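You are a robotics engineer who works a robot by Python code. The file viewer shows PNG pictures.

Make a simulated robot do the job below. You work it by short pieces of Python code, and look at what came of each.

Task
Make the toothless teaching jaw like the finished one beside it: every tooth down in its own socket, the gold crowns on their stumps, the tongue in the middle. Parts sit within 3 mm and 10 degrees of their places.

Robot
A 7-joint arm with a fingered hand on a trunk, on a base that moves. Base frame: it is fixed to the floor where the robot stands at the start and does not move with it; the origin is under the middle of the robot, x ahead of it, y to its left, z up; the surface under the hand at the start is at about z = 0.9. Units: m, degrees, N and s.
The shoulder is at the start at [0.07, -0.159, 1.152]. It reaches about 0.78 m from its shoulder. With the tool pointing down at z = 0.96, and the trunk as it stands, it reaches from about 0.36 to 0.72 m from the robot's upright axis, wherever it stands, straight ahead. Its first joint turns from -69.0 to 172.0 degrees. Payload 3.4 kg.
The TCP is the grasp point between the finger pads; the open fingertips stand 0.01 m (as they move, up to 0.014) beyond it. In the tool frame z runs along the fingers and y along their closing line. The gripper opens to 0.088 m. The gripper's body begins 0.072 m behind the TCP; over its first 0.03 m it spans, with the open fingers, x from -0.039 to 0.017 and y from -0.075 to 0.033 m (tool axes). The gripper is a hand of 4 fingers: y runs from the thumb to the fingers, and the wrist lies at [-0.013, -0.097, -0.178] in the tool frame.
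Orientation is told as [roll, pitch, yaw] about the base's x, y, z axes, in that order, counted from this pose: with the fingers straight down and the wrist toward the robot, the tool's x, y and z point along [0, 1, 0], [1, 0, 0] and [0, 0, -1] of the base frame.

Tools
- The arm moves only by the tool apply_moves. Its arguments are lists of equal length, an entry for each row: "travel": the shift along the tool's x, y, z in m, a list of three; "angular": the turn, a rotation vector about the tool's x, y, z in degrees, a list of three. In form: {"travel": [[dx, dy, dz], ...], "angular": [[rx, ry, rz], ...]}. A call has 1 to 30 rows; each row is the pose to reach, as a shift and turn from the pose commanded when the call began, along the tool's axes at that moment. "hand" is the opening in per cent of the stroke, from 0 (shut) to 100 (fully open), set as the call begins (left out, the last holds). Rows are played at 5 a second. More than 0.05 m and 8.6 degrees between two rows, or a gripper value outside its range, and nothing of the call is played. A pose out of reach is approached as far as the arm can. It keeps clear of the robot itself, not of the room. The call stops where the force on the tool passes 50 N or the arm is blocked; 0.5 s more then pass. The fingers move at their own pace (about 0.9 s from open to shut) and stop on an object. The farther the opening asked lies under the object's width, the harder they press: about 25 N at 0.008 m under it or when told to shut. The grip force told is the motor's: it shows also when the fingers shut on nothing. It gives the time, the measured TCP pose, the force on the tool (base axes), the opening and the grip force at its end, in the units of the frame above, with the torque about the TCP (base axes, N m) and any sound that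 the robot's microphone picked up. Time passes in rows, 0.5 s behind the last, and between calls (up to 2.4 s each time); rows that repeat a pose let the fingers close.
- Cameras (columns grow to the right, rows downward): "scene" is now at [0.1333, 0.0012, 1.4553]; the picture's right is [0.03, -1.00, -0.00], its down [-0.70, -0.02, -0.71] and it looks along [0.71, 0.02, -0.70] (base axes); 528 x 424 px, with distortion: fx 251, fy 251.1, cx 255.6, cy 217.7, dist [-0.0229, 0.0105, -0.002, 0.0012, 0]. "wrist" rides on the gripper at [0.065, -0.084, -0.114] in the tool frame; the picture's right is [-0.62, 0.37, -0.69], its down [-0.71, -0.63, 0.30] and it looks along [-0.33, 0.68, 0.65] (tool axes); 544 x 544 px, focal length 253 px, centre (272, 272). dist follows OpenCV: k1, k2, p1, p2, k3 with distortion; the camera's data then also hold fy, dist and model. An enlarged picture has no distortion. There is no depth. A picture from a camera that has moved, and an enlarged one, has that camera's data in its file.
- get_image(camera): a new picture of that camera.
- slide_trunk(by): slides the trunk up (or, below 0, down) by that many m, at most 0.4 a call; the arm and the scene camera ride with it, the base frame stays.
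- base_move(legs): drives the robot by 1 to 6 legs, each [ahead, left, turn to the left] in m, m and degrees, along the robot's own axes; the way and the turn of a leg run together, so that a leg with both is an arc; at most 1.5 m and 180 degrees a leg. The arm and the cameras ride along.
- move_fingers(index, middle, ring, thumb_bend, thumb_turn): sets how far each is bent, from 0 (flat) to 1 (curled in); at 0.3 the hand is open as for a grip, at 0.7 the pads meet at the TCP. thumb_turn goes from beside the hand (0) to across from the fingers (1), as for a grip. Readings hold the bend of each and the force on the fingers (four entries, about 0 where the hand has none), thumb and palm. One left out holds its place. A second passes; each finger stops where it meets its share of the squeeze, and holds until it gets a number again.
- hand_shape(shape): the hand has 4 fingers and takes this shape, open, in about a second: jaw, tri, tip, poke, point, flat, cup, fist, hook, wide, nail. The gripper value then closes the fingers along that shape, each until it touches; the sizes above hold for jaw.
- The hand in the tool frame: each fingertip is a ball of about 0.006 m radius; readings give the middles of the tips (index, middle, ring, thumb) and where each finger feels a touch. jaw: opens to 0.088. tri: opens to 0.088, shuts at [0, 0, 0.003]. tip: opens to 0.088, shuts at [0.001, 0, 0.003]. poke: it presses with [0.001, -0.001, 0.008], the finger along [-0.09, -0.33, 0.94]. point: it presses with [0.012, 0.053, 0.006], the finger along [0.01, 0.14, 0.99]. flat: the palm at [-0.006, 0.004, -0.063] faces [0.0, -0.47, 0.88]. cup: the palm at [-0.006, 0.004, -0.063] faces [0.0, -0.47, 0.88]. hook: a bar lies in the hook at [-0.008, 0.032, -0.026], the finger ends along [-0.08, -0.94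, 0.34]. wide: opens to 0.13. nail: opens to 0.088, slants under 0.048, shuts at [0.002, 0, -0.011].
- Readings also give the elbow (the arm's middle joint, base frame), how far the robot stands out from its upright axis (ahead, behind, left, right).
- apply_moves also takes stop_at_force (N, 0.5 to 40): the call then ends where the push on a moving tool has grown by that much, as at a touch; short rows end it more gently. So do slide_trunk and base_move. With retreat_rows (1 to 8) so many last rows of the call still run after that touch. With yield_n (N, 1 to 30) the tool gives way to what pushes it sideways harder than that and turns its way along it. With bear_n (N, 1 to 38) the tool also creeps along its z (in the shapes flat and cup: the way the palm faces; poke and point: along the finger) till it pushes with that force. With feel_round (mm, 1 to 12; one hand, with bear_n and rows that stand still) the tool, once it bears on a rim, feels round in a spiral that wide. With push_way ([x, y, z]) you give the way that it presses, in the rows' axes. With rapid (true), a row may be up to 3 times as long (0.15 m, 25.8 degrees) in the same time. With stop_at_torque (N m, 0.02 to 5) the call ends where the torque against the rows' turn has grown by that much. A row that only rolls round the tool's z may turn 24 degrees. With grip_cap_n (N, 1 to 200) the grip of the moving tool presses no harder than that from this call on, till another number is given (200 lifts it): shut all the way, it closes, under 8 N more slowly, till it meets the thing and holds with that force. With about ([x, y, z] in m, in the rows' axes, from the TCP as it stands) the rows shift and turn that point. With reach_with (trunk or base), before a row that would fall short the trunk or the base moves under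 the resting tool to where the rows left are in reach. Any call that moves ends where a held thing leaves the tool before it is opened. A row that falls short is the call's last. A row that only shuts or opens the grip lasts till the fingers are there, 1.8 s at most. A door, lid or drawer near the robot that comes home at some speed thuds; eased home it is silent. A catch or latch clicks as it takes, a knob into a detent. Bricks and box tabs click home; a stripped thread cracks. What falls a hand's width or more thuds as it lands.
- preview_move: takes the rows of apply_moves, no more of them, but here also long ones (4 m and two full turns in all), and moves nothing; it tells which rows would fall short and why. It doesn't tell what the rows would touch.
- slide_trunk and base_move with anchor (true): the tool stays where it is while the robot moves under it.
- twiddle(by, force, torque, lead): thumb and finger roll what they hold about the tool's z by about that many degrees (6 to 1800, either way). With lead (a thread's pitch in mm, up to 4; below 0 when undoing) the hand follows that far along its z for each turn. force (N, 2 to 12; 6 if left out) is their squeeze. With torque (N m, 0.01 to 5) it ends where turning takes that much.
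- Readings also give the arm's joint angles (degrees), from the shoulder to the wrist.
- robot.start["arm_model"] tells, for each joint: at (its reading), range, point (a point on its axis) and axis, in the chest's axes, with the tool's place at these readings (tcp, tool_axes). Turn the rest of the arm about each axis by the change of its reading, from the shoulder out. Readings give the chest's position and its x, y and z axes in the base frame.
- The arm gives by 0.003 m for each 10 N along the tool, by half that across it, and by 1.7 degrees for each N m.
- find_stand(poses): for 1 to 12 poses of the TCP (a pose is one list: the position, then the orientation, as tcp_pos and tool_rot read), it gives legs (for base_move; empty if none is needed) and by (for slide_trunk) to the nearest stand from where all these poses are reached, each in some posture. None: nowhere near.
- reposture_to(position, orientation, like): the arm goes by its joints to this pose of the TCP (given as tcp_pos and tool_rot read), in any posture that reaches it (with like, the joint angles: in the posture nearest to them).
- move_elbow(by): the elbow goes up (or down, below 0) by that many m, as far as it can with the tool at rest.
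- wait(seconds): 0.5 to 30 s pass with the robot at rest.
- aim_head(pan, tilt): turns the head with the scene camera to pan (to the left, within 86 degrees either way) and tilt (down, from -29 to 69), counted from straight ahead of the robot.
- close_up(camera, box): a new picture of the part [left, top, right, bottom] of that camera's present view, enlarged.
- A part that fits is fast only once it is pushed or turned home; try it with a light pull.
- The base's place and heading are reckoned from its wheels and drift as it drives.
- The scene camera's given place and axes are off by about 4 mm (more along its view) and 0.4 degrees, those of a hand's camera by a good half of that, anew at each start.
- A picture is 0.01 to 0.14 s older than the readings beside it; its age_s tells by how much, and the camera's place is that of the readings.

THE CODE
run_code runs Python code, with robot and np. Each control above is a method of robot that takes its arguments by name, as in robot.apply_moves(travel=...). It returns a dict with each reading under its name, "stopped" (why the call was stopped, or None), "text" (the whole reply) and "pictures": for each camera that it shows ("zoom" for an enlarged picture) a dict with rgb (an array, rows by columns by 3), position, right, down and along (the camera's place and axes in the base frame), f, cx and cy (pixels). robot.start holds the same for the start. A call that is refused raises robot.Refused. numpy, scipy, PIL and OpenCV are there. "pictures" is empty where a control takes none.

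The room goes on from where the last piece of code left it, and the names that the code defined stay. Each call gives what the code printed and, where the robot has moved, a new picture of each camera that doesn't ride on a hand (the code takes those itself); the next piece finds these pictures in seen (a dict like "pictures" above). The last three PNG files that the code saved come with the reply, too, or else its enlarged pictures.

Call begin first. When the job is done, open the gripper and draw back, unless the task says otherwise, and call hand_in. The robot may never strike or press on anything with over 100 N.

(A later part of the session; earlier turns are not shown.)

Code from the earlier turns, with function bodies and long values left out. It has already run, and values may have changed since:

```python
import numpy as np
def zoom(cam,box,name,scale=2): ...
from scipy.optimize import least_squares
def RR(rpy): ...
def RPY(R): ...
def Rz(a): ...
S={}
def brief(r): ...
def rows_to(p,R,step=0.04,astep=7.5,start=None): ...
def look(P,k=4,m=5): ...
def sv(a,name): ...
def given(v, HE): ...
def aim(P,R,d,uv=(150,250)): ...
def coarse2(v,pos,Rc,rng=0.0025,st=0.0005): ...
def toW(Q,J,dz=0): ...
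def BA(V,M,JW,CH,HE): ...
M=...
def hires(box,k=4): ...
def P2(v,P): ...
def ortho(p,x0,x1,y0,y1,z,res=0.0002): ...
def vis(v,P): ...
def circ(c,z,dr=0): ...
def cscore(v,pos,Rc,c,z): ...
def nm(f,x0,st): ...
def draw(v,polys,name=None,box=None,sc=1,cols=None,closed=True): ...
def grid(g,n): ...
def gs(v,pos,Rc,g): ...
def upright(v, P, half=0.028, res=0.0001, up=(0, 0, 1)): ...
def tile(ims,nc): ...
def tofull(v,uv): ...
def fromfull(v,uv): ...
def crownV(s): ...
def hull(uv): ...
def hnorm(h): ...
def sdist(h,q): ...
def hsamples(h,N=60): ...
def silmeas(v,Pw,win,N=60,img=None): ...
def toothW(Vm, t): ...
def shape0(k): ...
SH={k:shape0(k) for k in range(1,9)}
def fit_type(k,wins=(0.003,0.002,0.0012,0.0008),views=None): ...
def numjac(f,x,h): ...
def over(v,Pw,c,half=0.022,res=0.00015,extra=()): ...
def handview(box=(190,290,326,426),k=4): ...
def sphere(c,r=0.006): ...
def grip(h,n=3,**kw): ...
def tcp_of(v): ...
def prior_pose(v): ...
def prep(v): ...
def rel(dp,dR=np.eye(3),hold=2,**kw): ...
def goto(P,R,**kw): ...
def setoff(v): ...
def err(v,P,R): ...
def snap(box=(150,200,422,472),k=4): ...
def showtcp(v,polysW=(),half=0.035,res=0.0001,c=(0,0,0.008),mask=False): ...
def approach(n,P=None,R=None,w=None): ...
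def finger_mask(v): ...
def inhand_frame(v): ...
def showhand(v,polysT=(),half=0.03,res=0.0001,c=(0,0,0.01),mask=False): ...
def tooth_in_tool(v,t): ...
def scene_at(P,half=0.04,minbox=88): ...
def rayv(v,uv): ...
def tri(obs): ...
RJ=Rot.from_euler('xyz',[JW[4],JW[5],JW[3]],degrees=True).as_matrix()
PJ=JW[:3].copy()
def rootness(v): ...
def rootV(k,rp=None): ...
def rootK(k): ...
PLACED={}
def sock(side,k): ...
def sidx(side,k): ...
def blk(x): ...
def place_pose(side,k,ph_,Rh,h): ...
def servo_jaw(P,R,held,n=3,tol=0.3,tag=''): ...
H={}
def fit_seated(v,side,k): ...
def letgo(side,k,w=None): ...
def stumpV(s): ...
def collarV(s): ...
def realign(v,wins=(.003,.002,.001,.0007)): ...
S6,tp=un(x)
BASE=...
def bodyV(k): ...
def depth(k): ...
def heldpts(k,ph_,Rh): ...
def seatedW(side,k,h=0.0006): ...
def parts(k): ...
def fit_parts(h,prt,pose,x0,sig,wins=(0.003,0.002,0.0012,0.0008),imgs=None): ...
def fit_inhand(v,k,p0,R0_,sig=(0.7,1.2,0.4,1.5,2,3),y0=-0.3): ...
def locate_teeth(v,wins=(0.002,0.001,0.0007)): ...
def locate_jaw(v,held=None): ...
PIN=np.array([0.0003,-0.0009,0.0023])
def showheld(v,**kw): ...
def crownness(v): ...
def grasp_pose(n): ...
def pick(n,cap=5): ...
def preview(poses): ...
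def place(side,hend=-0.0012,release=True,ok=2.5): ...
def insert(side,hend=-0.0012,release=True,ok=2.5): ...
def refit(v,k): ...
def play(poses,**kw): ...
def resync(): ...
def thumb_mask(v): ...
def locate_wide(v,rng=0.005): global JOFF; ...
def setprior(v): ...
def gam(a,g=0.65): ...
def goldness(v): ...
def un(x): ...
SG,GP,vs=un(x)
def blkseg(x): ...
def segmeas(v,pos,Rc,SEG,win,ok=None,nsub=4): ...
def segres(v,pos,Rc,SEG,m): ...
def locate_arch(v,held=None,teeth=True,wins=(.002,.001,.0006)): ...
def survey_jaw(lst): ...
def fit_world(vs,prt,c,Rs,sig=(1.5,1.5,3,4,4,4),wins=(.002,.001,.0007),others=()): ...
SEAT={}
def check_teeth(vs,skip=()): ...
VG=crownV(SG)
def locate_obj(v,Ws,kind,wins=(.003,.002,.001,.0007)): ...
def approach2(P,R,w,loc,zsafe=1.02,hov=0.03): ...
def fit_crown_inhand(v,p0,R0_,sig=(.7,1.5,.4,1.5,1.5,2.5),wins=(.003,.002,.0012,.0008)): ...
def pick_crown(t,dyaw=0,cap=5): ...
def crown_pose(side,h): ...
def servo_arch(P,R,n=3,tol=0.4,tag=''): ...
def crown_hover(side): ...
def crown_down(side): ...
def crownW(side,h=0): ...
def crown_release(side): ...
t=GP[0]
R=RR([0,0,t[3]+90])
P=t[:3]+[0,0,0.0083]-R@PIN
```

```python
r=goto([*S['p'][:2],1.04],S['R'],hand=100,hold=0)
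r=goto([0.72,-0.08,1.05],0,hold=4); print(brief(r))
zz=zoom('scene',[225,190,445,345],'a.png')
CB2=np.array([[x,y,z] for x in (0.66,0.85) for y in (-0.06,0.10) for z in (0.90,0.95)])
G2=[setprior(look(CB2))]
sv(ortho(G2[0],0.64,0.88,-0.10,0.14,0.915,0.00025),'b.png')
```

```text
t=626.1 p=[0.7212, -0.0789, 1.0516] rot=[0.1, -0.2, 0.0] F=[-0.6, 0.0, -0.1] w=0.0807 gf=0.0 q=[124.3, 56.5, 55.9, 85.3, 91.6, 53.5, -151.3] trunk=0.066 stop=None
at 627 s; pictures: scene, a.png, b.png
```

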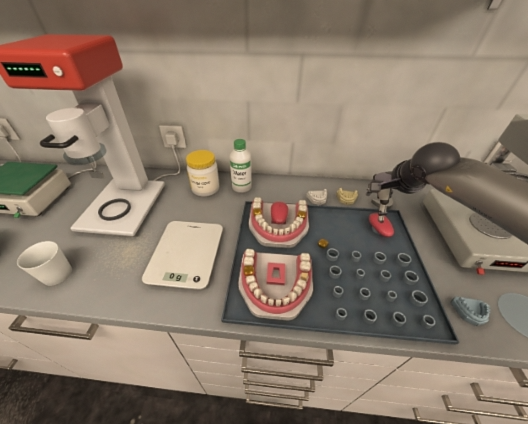

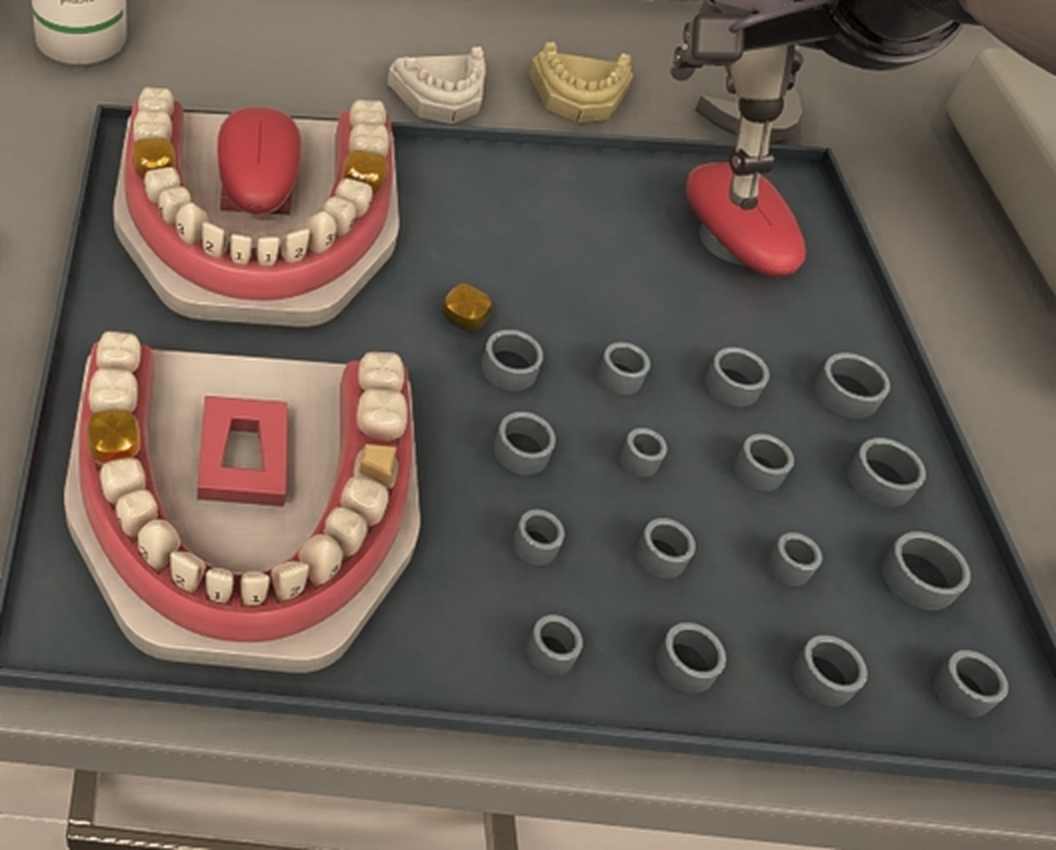

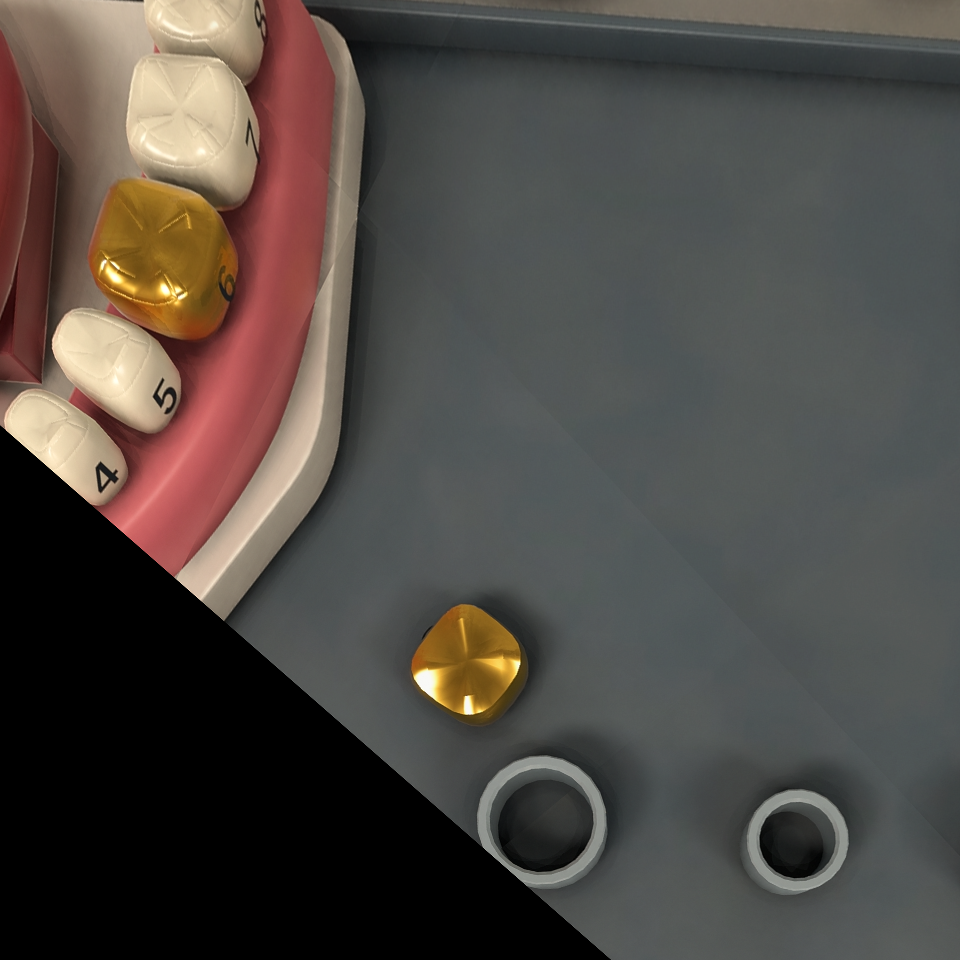

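```python
CB3=np.array([[x,y,z] for x in (0.68,0.745) for y in (-0.01,0.055) for z in (0.90,0.93)])
for P,rpy in [([0.68,0.06,1.04],[0,0,-60]),([0.68,0.08,1.04],[0,0,-105])]:
    R=RR(rpy); P=np.array(P); t_=preview(rows_to(P,R))
    if not t_.startswith('every'): print(P,t_[:150]); continue
    r=goto(P,R,hold=6); print(brief(r)); G2.append(setprior(look(CB3)))
for v in G2: prep(v)
t=np.array([0.7115,0.0225,GP[0][2],-135.])
for it in range(2):
    x,(p,R),n,e=fit_world(G2,[(VG,'gn',[],.4)],t[:3],Rz(t[3]),sig=(3,3,.2,.1,.1,10),wins=(.003,.002,.001)); t=np.r_[p[:2],t[2],t[3]+x[5]]; print(x,n,e,t)
ims=[]
for v in G2:
    u=upright(v,t[:3]+[0,0,.007],0.022,0.0001); ims.append(gam(draw(u,[hull(P2(u,toothW(VG,t))),P2(u,toothW(np.array([[-.012,0,.005],[-.02,0,.005]]),t))])))
sv(tile(ims,3),'a.png'); t1=t.copy()
```

```text
t=632.2 p=[0.6805, 0.0604, 1.0398] rot=[-0.1, -0.3, -59.9] F=[0.0, -0.2, -0.3] w=0.0807 gf=0.0 q=[125.1, 25.6, 53.1, 89.6, 87.9, 87.4, -65.3] trunk=0.066 stop=None
t=635.2 p=[0.6814, 0.0801, 1.0403] rot=[0.0, -0.1, -104.7] F=[0.4, 1.3, 0.7] w=0.0807 gf=0.1 q=[117.6, 7.9, 49.2, 59.3, 109.6, 106.3, -39.9] trunk=0.066 stop=None
[-1.3018  1.1118 -1.172  -0.0044 -0.0019  6.7725] 149 0.21095723010880257 [   0.7132    0.0226    0.9083 -128.2275]
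[-0.0056  0.0034 -1.1685 -0.004  -0.0011  0.0826] 149 0.16582445553722913 [   0.7132    0.0226    0.9083 -128.1449]
at 635 s; pictures: scene, a.png
```

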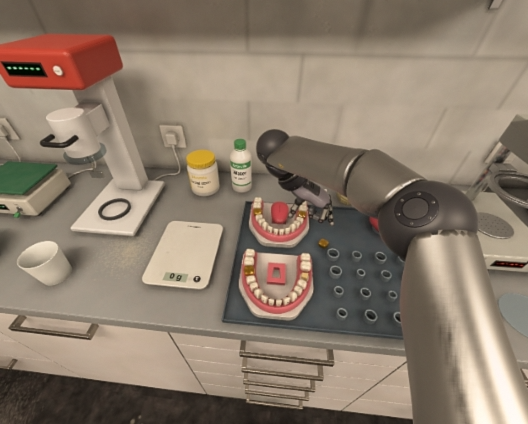

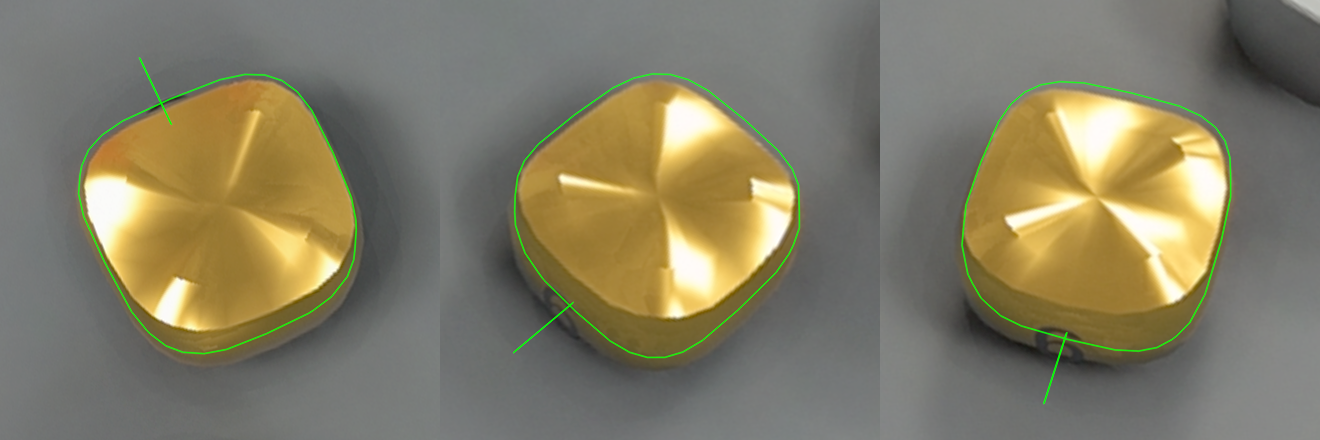

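```python
x,(p,R),n,e=fit_world(G2,[(VG,'gn',[],.4)],t1[:3],Rz(t1[3]),sig=(3,3,1,.1,.1,10),wins=(.003,.002,.001)); t1=np.r_[p,t1[3]+x[5]]; print(t1,e)
t1[2]=max(t1[2],0.9072)
_lo=locate_obj
def locate_obj(v,Ws,kind,wins=(.003,.002,.001,.0007)):
    v=_lo(v,Ws,kind,wins)
    if int(v['info'].split()[0][2:])<20: sv(showtcp(v,Ws,half=.06,res=.00015),'a.png'); raise RuntimeError('object not seen: '+v['info'])
    return v
pick_crown(t1,90)
```

```text
[   0.7133    0.0225    0.9066 -128.525 ] 0.14308353349162134
hover n=50 e=0.06 d=[ 1.29  0.03 -0.03] [ 0.5759  0.1475 -0.6108] [-0.0619 -0.0011 -0.1392]
at n=40 e=0.11 d=[-0.46 -0.17 -0.07] [-0.4893  0.4794  0.7049] [ 0.1181 -0.1357 -0.1101]
at n=35 e=0.09 d=[ 0.52 -0.61  0.1 ] [ 0.4859  0.1631 -0.6316] [ 0.1877 -0.1316 -0.0768]
t=645.0 p=[0.7148, 0.0225, 0.9165] rot=[0.2, 0.0, -38.6] F=[-0.4, 0.5, 0.0] w=0.0375 gf=0.1 q=[116.5, 29.1, 40.2, 90.3, 73.4, 58.9, -74.6] trunk=0.066 stop=None
grip 0.021 [5.0, 0.0, 0.1, 0.1, 5.0, 0.0] [[0.0005, 0.0129, 0.0027], None, None, [0.0001, -0.0109, 0.0032]]
t=648.7 p=[0.7145, 0.0219, 0.9524] rot=[0.2, 0.0, -38.6] F=[0.6, 0.2, 0.0] w=0.0216 gf=5.4 q=[120.7, 30.2, 41.3, 91.3, 76.9, 61.4, -78.3] trunk=0.066 stop=None
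crown inhand d [ 0.04  1.4  -0.05  0.06 -0.48 -0.22] sd [0.17 0.29 0.36 1.22 1.2  1.39] n [48] e 0.11
at 649 s; pictures: scene, a.png
```

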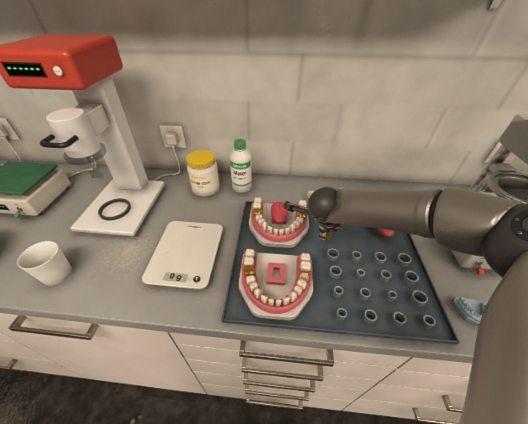

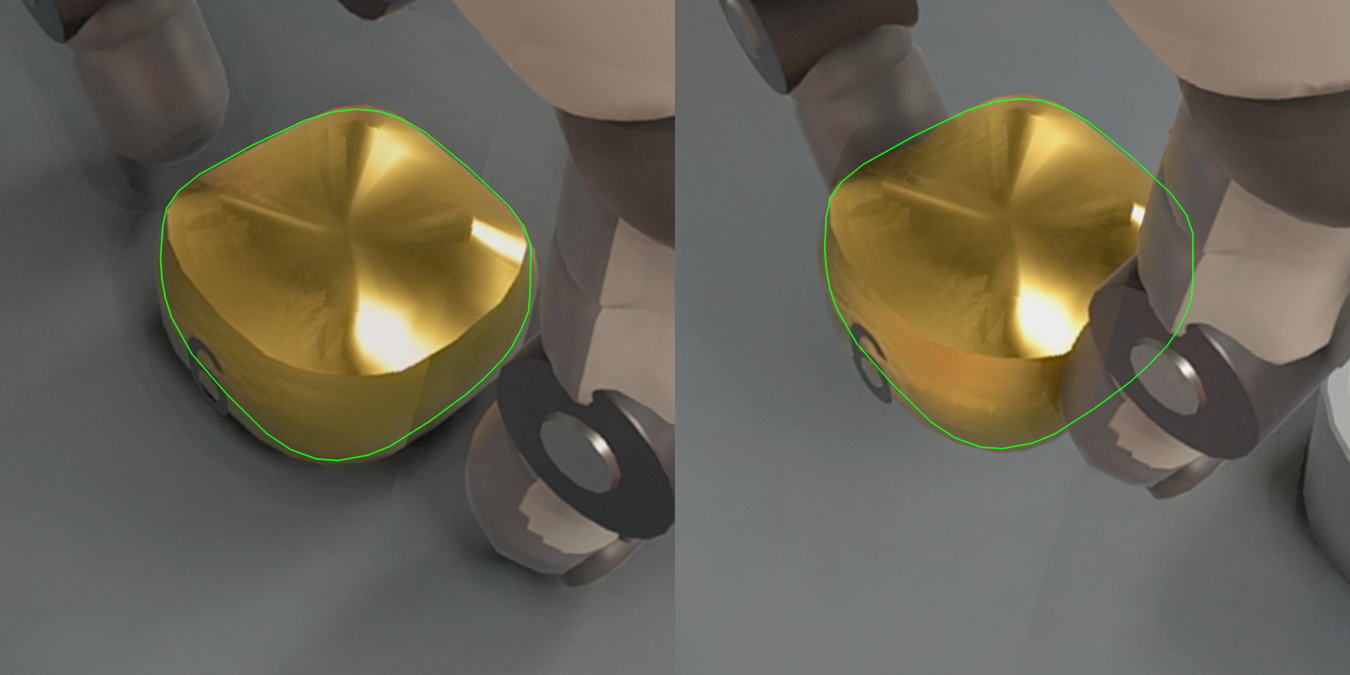

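```python
t2=np.array([0.735,-0.04,0.9076,180.])
R=Rz(t2[3])@H['R'].T; P=t2[:3]-R@H['p']; print(P,RPY(R))
c,Rs=sock('R',6); Rr=RR([0,0,72.7-180]); print(preview([(np.r_[S['cp'][:2],1.0],S['cR']),(np.r_[P[:2],1.0],R),(P,R),(np.r_[c[:2],1.03],Rr),(c+[0,0,.014],Rr)])[:200])
r=goto([*S['p'][:2],1.0],S['R'],hold=0); r=goto([P[0],P[1],1.0],R,hold=0)
r=goto(P+[0,0,.007],R,step=.02,hold=2); print(brief(r))
r=goto(P-[0,0,.003],R,step=.0012,hold=2,stop_at_force=2.5); print(brief(r))
v=setprior(snap()); pp,Rr=tcp_of(v); pw=pp+Rr@H['p']; Rw=Rr@H['R']; print(pw,np.degrees(np.arctan2(Rw[1,0],Rw[0,0])))
sv(gam(showhand(v,[H['held']],half=.03,res=.00009)),'a.png')
```

```text
[ 0.7351 -0.0398  0.9175] [  0.7105  -0.0465 -90.299 ]
every row is in reach
fingertips at the last pose, as now bent (base frame): [[0.574, 0.081, 0.957], [0.573, 0.101, 1.008], [0.56, 0.108, 1.013], [0.584, 0.112, 0.958]]
t=653.2 p=[0.7354, -0.0387, 0.9252] rot=[0.6, -0.3, -90.3] F=[1.7, 0.6, -0.7] w=0.0217 gf=5.5 q=[105.7, 17.3, 41.0, 55.1, 96.2, 83.2, -57.9] trunk=0.066 stop=None
t=655.7 p=[0.7358, -0.039, 0.9179] rot=[0.7, -0.3, -90.3] F=[1.5, -0.6, 0.7] w=0.0213 gf=5.0 q=[104.9, 17.4, 40.8, 54.9, 95.9, 82.4, -57.5] trunk=0.066 stop=stopped in row 10: the force on the tool changed by as much as was asked; the commanded pose now lies on the row's line, as far along as the tool got
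[ 0.7352 -0.0405  0.9078] -179.99459607239237
at 656 s; pictures: scene, a.png
```

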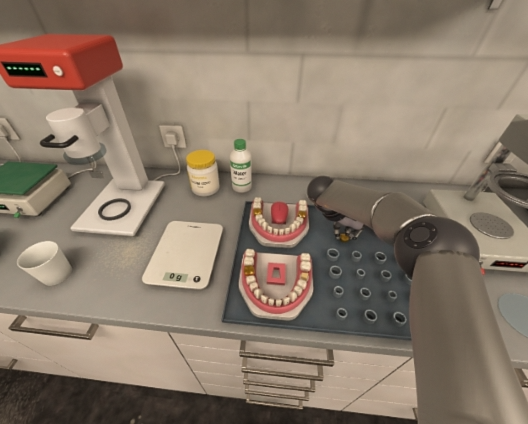

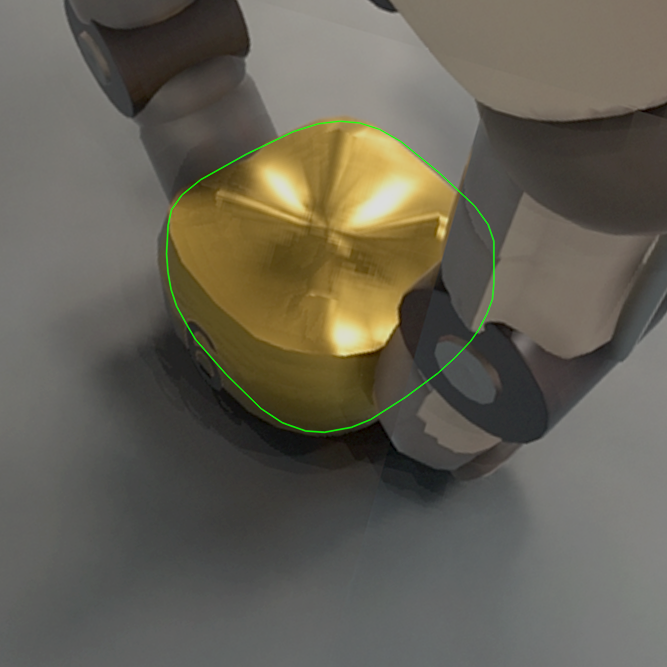

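```python
r=grip(42,4); r=rel(np.array([0,0,0.05]),step=.008,hold=2)
t2=np.r_[pw[:2],0.9076,180.]
Gv=[prep(setprior(snap((100,200,372,472))))]
r=goto([0.72,-0.04,1.0],-45,hold=4); Gv.append(prep(setprior(snap((100,200,372,472)))))
x,(p,R),n,e=fit_world(Gv,[(VG,'gn',[],.4)],t2[:3],Rz(t2[3]),sig=(1,1,.05,.1,.1,4),wins=(.002,.001)); print(x,n,e); t2=np.r_[p[:2],t2[2],t2[3]+x[5]*.7]
pick_crown(t2,-180)
```

```text
[-0.3745  0.6107  0.0078  0.0001 -0.0083  0.8226] 93 0.24495614891161224
hover n=52 e=0.05 d=[ 0.27 -0.21  0.03] [-1.146  -1.9744 -0.7245] [ 0.1044 -0.2942 -0.241 ]
at n=36 e=0.11 d=[-0.38 -1.03 -0.05] [-0.002   0.6085 -0.1537] [-0.2279 -0.0294 -0.1013]
at n=40 e=0.10 d=[-0.41 -0.2  -0.1 ] [ 0.1142 -1.5204 -0.0669] [-0.1734 -0.0502 -0.0367]
t=669.6 p=[0.7371, -0.0428, 0.9176] rot=[-0.2, -0.1, 0.5] F=[-0.8, -0.4, -0.2] w=0.0366 gf=0.0 q=[114.2, 46.2, 42.3, 84.2, 82.8, 32.7, -134.6] trunk=0.066 stop=None
grip 0.0228 [4.4, 0.0, 0.0, 0.0, 4.5, 0.0] [[-0.0002, 0.0128, 0.0029], None, None, [-0.0003, -0.0113, 0.0023]]
t=673.5 p=[0.7363, -0.0413, 0.9532] rot=[-0.2, 0.0, 0.5] F=[0.8, -0.4, -0.4] w=0.0228 gf=5.2 q=[118.4, 47.3, 43.4, 85.5, 86.3, 36.8, -138.0] trunk=0.066 stop=None
crown inhand d [-0.02  2.39 -0.08  0.08 -0.83 -0.08] sd [0.17 0.28 0.35 1.27 1.23 1.32] n [53] e 0.13
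at 674 s; pictures: scene, a.png
```

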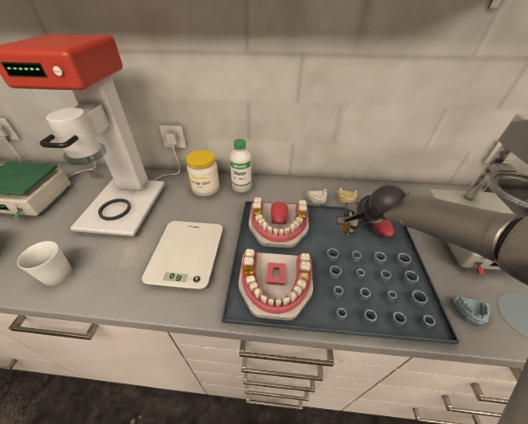

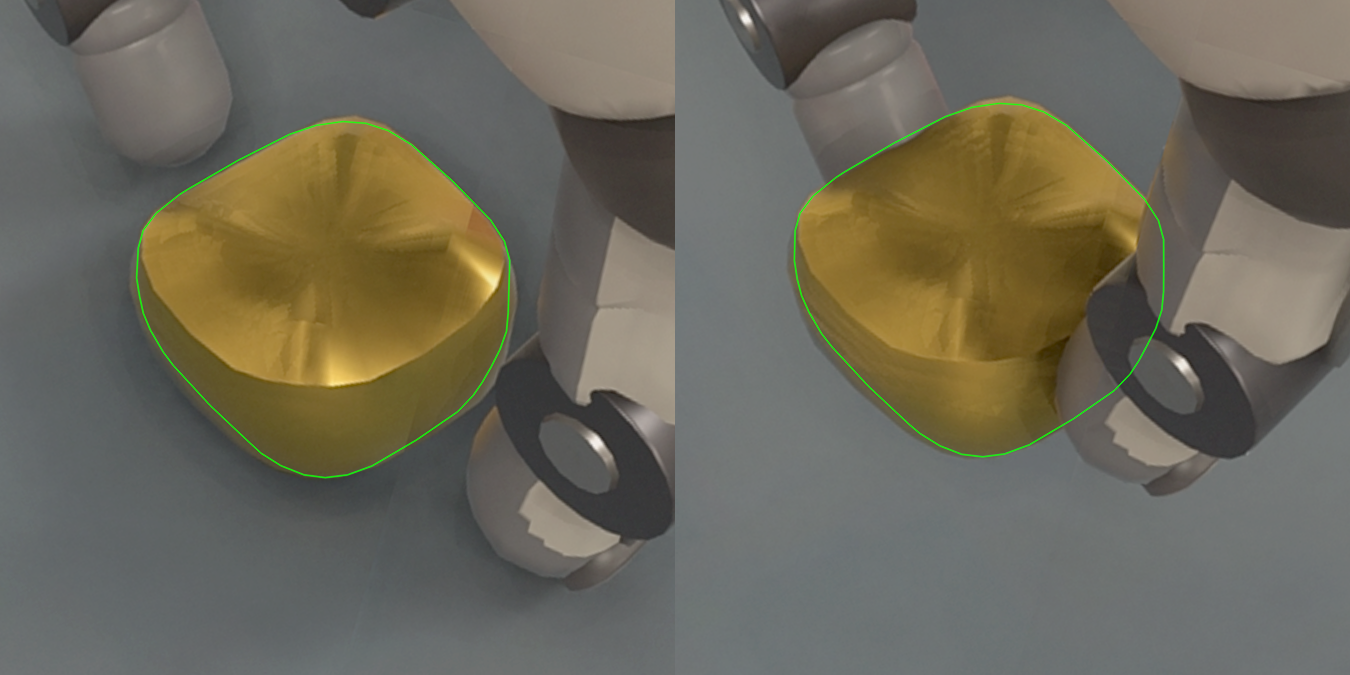

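```python
print(RPY(crown_pose('R',0)[1])); crown_hover('R')
```

```text
[   0.7403   -0.4653 -107.8722]
t=679.8 p=[0.5772, 0.099, 0.9941] rot=[0.6, -0.2, -107.8] F=[-0.3, 0.0, -1.0] w=0.0228 gf=5.4 q=[126.5, 14.1, 46.2, 93.7, 118.0, 96.5, -14.8] trunk=0.066 stop=None
h35 n=28+122 e=0.06mm d=[ 0.17  0.32 -0.12] [ 0.35 -0.1  -0.85] [0.27 0.22 0.12]
crown inhand d [ 0.33 -0.23 -0.02 -0.34 -0.24  0.76] sd [0.13 0.18 0.19 0.66 0.66 1.05] n [53] e 0.13
t=681.2 p=[0.5771, 0.0998, 0.975] rot=[0.8, -0.3, -107.2] F=[-0.1, -0.3, 0.1] w=0.0228 gf=4.7 q=[124.6, 13.6, 45.4, 94.4, 116.5, 94.1, -13.5] trunk=0.066 stop=None
h14 n=26+109 e=0.04mm d=[ 0.65  0.14 -0.72] [1.04 0.82 0.05] [ 0.04  0.11 -0.15]
h14 n=28+115 e=0.05mm d=[ 0.21  0.34 -0.41] [-0.32 -0.56 -0.55] [-0.13 -0.19  0.2 ]
h14 n=27+110 e=0.04mm d=[ 0.3   0.38 -0.39] [-0.59 -0.32 -0.1 ] [-0.12 -0.15  0.2 ]
at 683 s; pictures: scene, a.png
```

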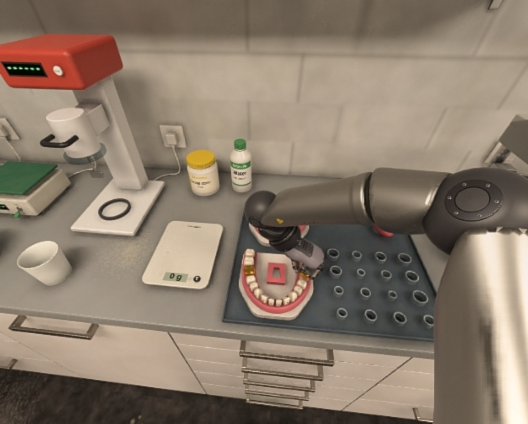

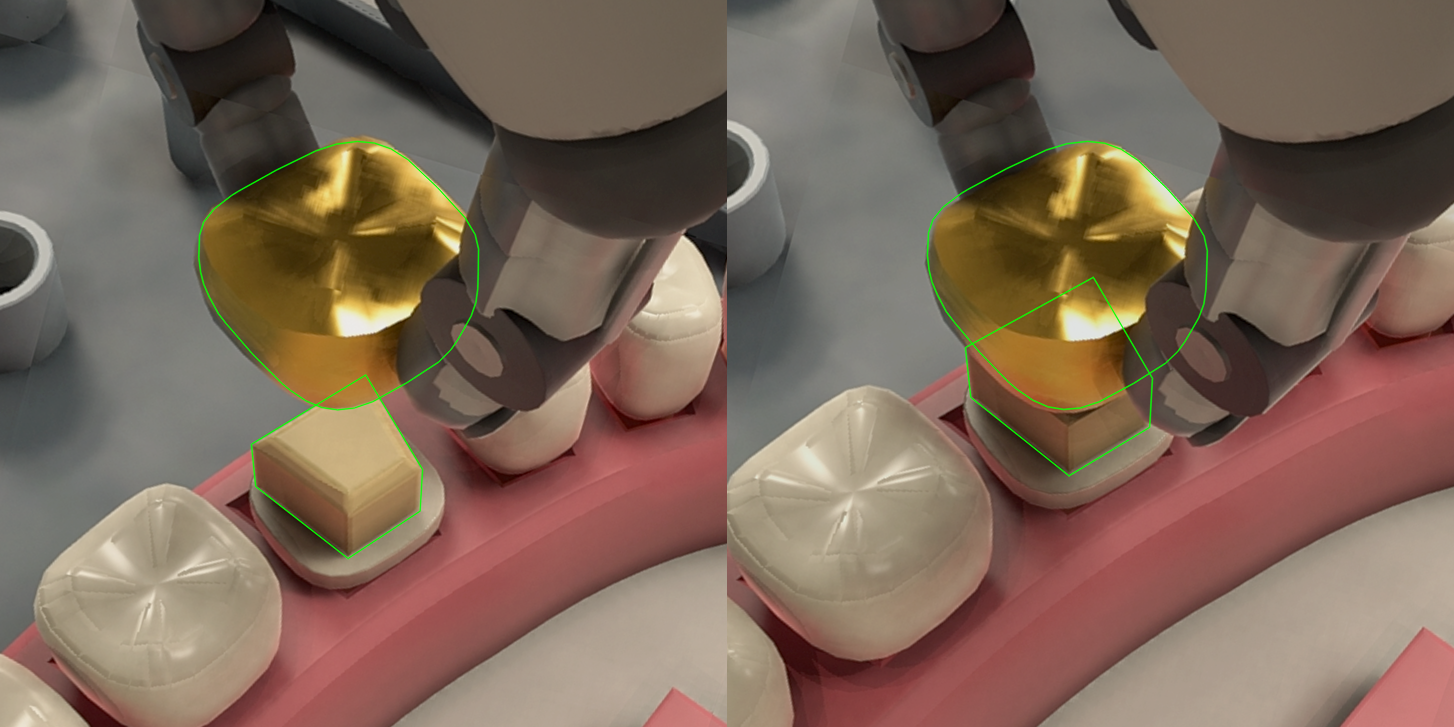

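```python
v=crown_down('R')
```

```text
t=684.6 p=[0.5754, 0.101, 0.9694] rot=[1.3, -0.2, -107.5] F=[0.3, -0.6, 2.1] w=0.0201 gf=5.1 q=[124.1, 13.4, 4 None [4.7, 0.1, 0.0, 0.1, 4.2, 0.0]
h7 n=26+99 e=0.03mm d=[ 0.73 -0.33 -0.33] [-0.5   0.68  1.22] [-0.12 -0.2  -0.3 ]
t=687.2 p=[0.5768, 0.0997, 0.9608] rot=[0.5, 0.0, -107.4] F=[1.1, 0.6, 1.1] w=0.0218 gf=4.7 q=[122.9, 13.5, 44 stopped in row 10: t [4.9, 0.1, 0.0, 0.0, 4.6, 0.0]
end n=26+100 e=0.04mm d=[ 0.38  0.09 -0.33] [ 0.58 -0.25 -0.27] [ 0.33  0.42 -0.29]
at 687 s; pictures: scene, a.png
```

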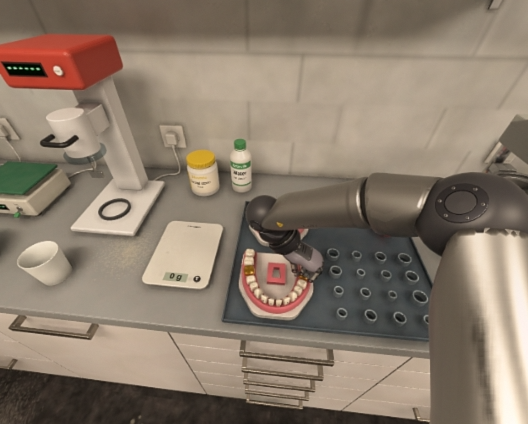

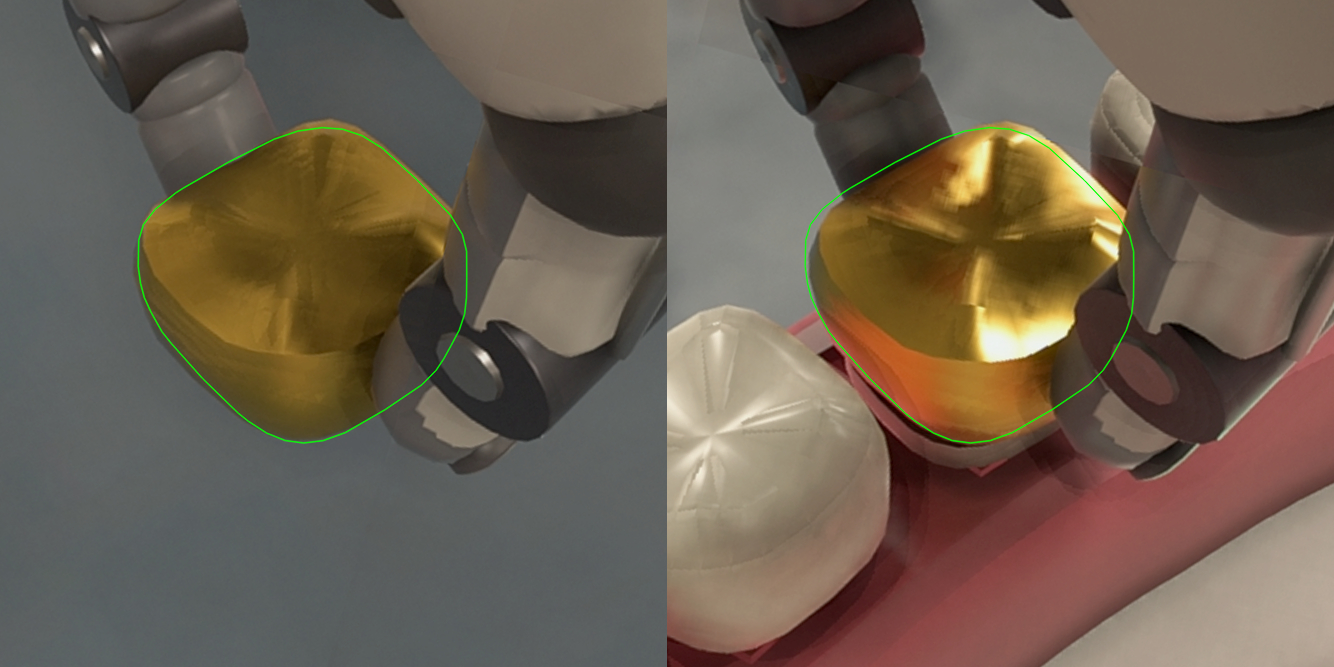

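```python
v=crown_release('R')
r=goto([*S['p'][:2],1.05],S['R'],hand=100,hold=0)
FB=np.array([[x,y,z] for x in (0.70,0.87) for y in (0.05,0.24) for z in (0.93,0.98)])
F_=[]
for P,rpy in [([0.68,0.22,1.06],[0,0,-80]),([0.66,0.14,1.05],[0,0,-25]),([0.76,0.10,1.07],[0,25,-10]),([0.72,0.02,1.06],[10,10,10])]:
    R=RR(rpy); P=np.array(P); t_=preview(rows_to(P,R))
    if not t_.startswith('every'): print(P,t_[:150]); continue
    r=goto(P,R,hold=6); print(brief(r)); F_.append(prep(setprior(look(FB))))
sv(tile([upright(v,[0.79,0.145,0.95],0.10,0.0003)['rgb'] for v in F_],2),'b.png')
```

```text
t=690.5 p=[0.5766, 0.0971, 0.9999] rot=[0.5, 0.1, -107.3] F=[-0.2, 0.2, -0.1] w=0.0333 gf=0.0 q=[127.4, 14.9, 46.5, 94.4, 117.9, 96.8, -15.3] trunk=0.066 stop=None
n=32+122 e=0.11mm d=[0.49 0.4  0.07]
t=693.9 p=[0.6795, 0.2193, 1.0573] rot=[0.0, -0.1, -80.2] F=[0.6, -0.8, -0.3] w=0.0829 gf=0.0 q=[118.3, -9.7, 53.1, 51.5, 108.6, 102.8, -53.4] trunk=0.066 stop=None
t=696.8 p=[0.6576, 0.1411, 1.0491] rot=[0.2, -0.2, -25.0] F=[0.2, 0.2, 0.2] w=0.0829 gf=0.1 q=[132.3, 24.5, 52.3, 102.3, 86.0, 69.1, -82.2] trunk=0.066 stop=None
t=699.1 p=[0.7592, 0.1002, 1.0715] rot=[0.0, 25.0, -10.3] F=[0.2, -0.2, 0.0] w=0.0829 gf=0.0 q=[108.6, 7.7, 64.1, 27.2, 113.3, 85.6, -153.0] trunk=0.066 stop=None
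t=701.2 p=[0.7184, 0.0208, 1.0608] rot=[10.1, 9.9, 9.9] F=[-0.1, -0.3, -0.4] w=0.0829 gf=0.1 q=[116.4, 45.6, 66.5, 75.8, 108.7, 62.1, -159.3] trunk=0.066 stop=None
at 701 s; pictures: scene, a.png, b.png
```

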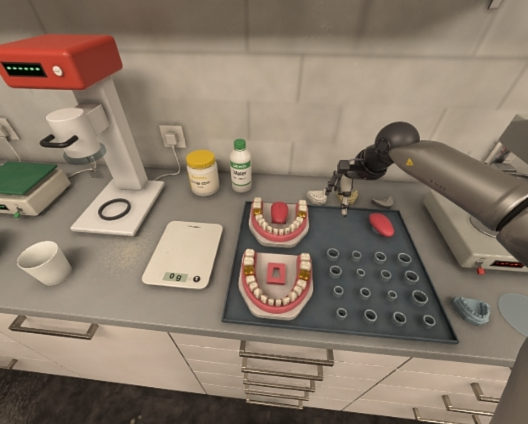

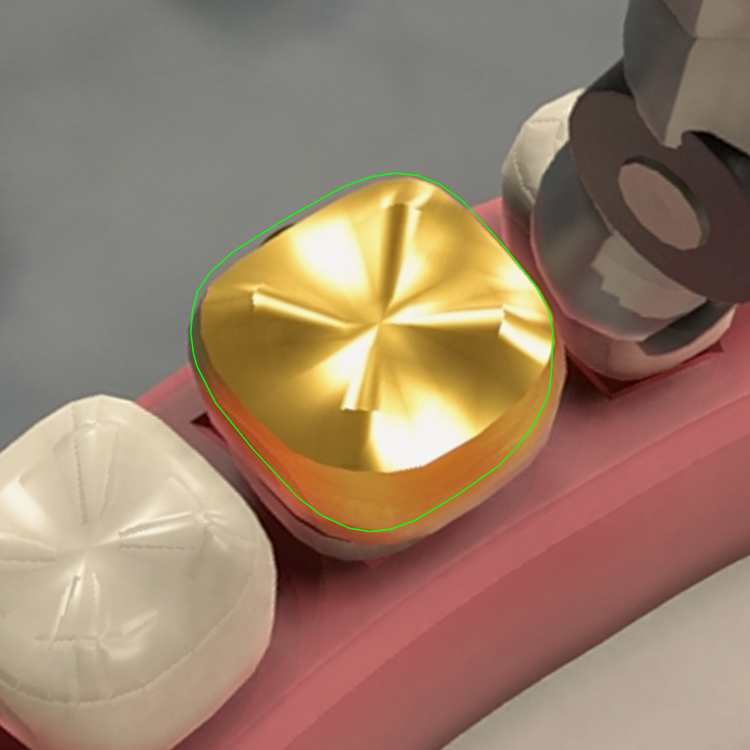

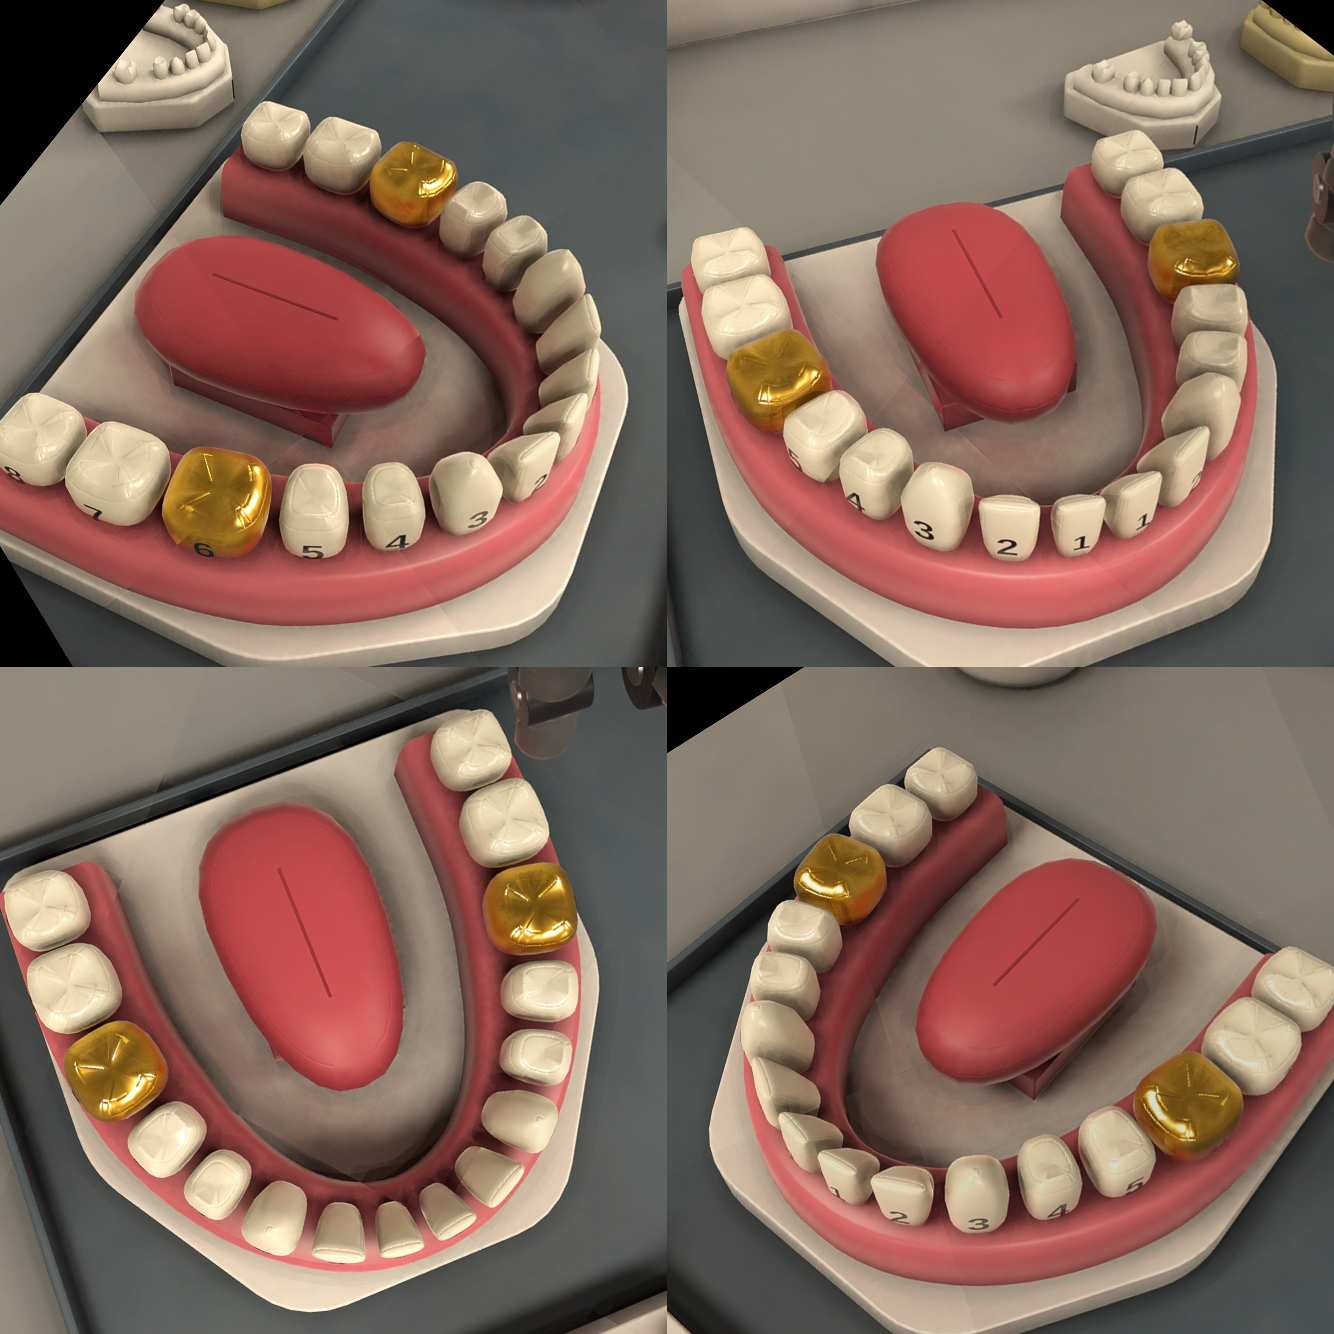

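```python
NOM={(s_,k):(crownV(SH[k])+[0,0,0.0006+BASE[k]])@Rz((1 if s_=='L' else -1)*M[k-1,2]).T+[M[k-1,0],(1 if s_=='L' else -1)*M[k-1,1],0] for s_ in 'LR' for k in (1,2,3,4,5,7,8)}
x=np.r_[206,-1,0,0,np.zeros(3*len(F_))]
def un(x): return PJ+RJ@x[:3]/1000,RJ@Rz(x[3]),[dict(v,pos=v['pos']+x[4+3*j:7+3*j]/1000) for j,v in enumerate(F_)]
for win in (.004,.003,.002,.001,.0007):
    p,R,vs=un(x); ms=[(j,W,*silmeas(v,W@R.T+p,win,30)) for j,v in enumerate(vs) for W in NOM.values()]; ms=[m for m in ms if len(m[2])>4]
    def f(x):
        p,R,vs=un(x); return np.concatenate([sdist(hull(P2(vs[j],W@R.T+p)),q)/ppm*1000/.3 for j,W,q,ppm in ms]+[x[4:]/.3])
    s=least_squares(f,x,loss='cauchy',jac=lambda x:numjac(f,x,np.full(len(x),.02))); x=s.x
print(x.round(2),np.median(np.abs(s.fun))*.3); PF,RF,FV=un(x)
TB2=np.array([[x,y,z] for x in (0.72,0.83) for y in (-0.19,-0.11) for z in (0.91,0.95)])
TV=[]
for P,rpy in [([0.70,-0.12,1.04],[0,5,-15]),([0.70,-0.06,1.03],[0,10,-55]),([0.72,-0.10,1.04],[0,0,-80]),([0.73,-0.19,1.06],[0,10,-30])]:
    R=RR(rpy); P=np.array(P); t_=preview(rows_to(P,R))
    if not t_.startswith('every'): print(P,t_[:150]); continue
    r=goto(P,R,hold=6); print(brief(r),r['elbow']); TV.append(prep(setprior(look(TB2))))
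UF=[upright(v,PF+RF@[0.088,0,0.012],0.055,0.0002) for v in FV]; UT=[upright(v,[0.772,-0.15,0.94],0.055,0.0002) for v in TV]
sv(tile([u['rgb'] for u in UF],2),'a.png'); sv(tile([u['rgb'] for u in UT],2),'b.png')
```

```text
[208.26  -0.26  -1.08  -0.05   0.21   1.18   0.35   0.35   0.48  -1.24  -1.24  -0.01  -0.03  -0.7   -0.93  -0.02] 0.12132919810758133
t=703.3 p=[0.6994, -0.1182, 1.0409] rot=[0.1, 5.1, -15.2] F=[0.1, -0.2, -0.3] w=0.0829 gf=0.1 q=[124.8, 59.1, 55.0, 85.4, 86.9, 62.1, -138.8] trunk=0.066 stop=None [0.3354, -0.1825, 1.2316]
t=705.8 p=[0.6994, -0.0607, 1.0283] rot=[0.2, 9.9, -54.7] F=[0.5, -0.3, -0.3] w=0.0829 gf=0.1 q=[123.0, 43.1, 52.5, 82.0, 87.9, 78.9, -91.2] trunk=0.066 stop=None [0.3834, -0.1333, 1.2535]
t=707.9 p=[0.7181, -0.0995, 1.0388] rot=[0.3, 0.2, -80.0] F=[-0.9, 1.0, 0.2] w=0.0829 gf=0.0 q=[120.2, 33.5, 48.3, 68.5, 86.4, 88.5, -73.4] trunk=0.066 stop=None [0.4113, -0.0952, 1.2592]
t=711.0 p=[0.7289, -0.19, 1.0611] rot=[0.3, 9.7, -29.9] F=[-0.5, 0.9, 0.5] w=0.0829 gf=0.1 q=[119.5, 49.3, 56.1, 57.5, 96.1, 68.6, -144.5] trunk=0.066 stop=None [0.3742, -0.1528, 1.2343]
at 711 s; pictures: scene, a.png, b.png
```

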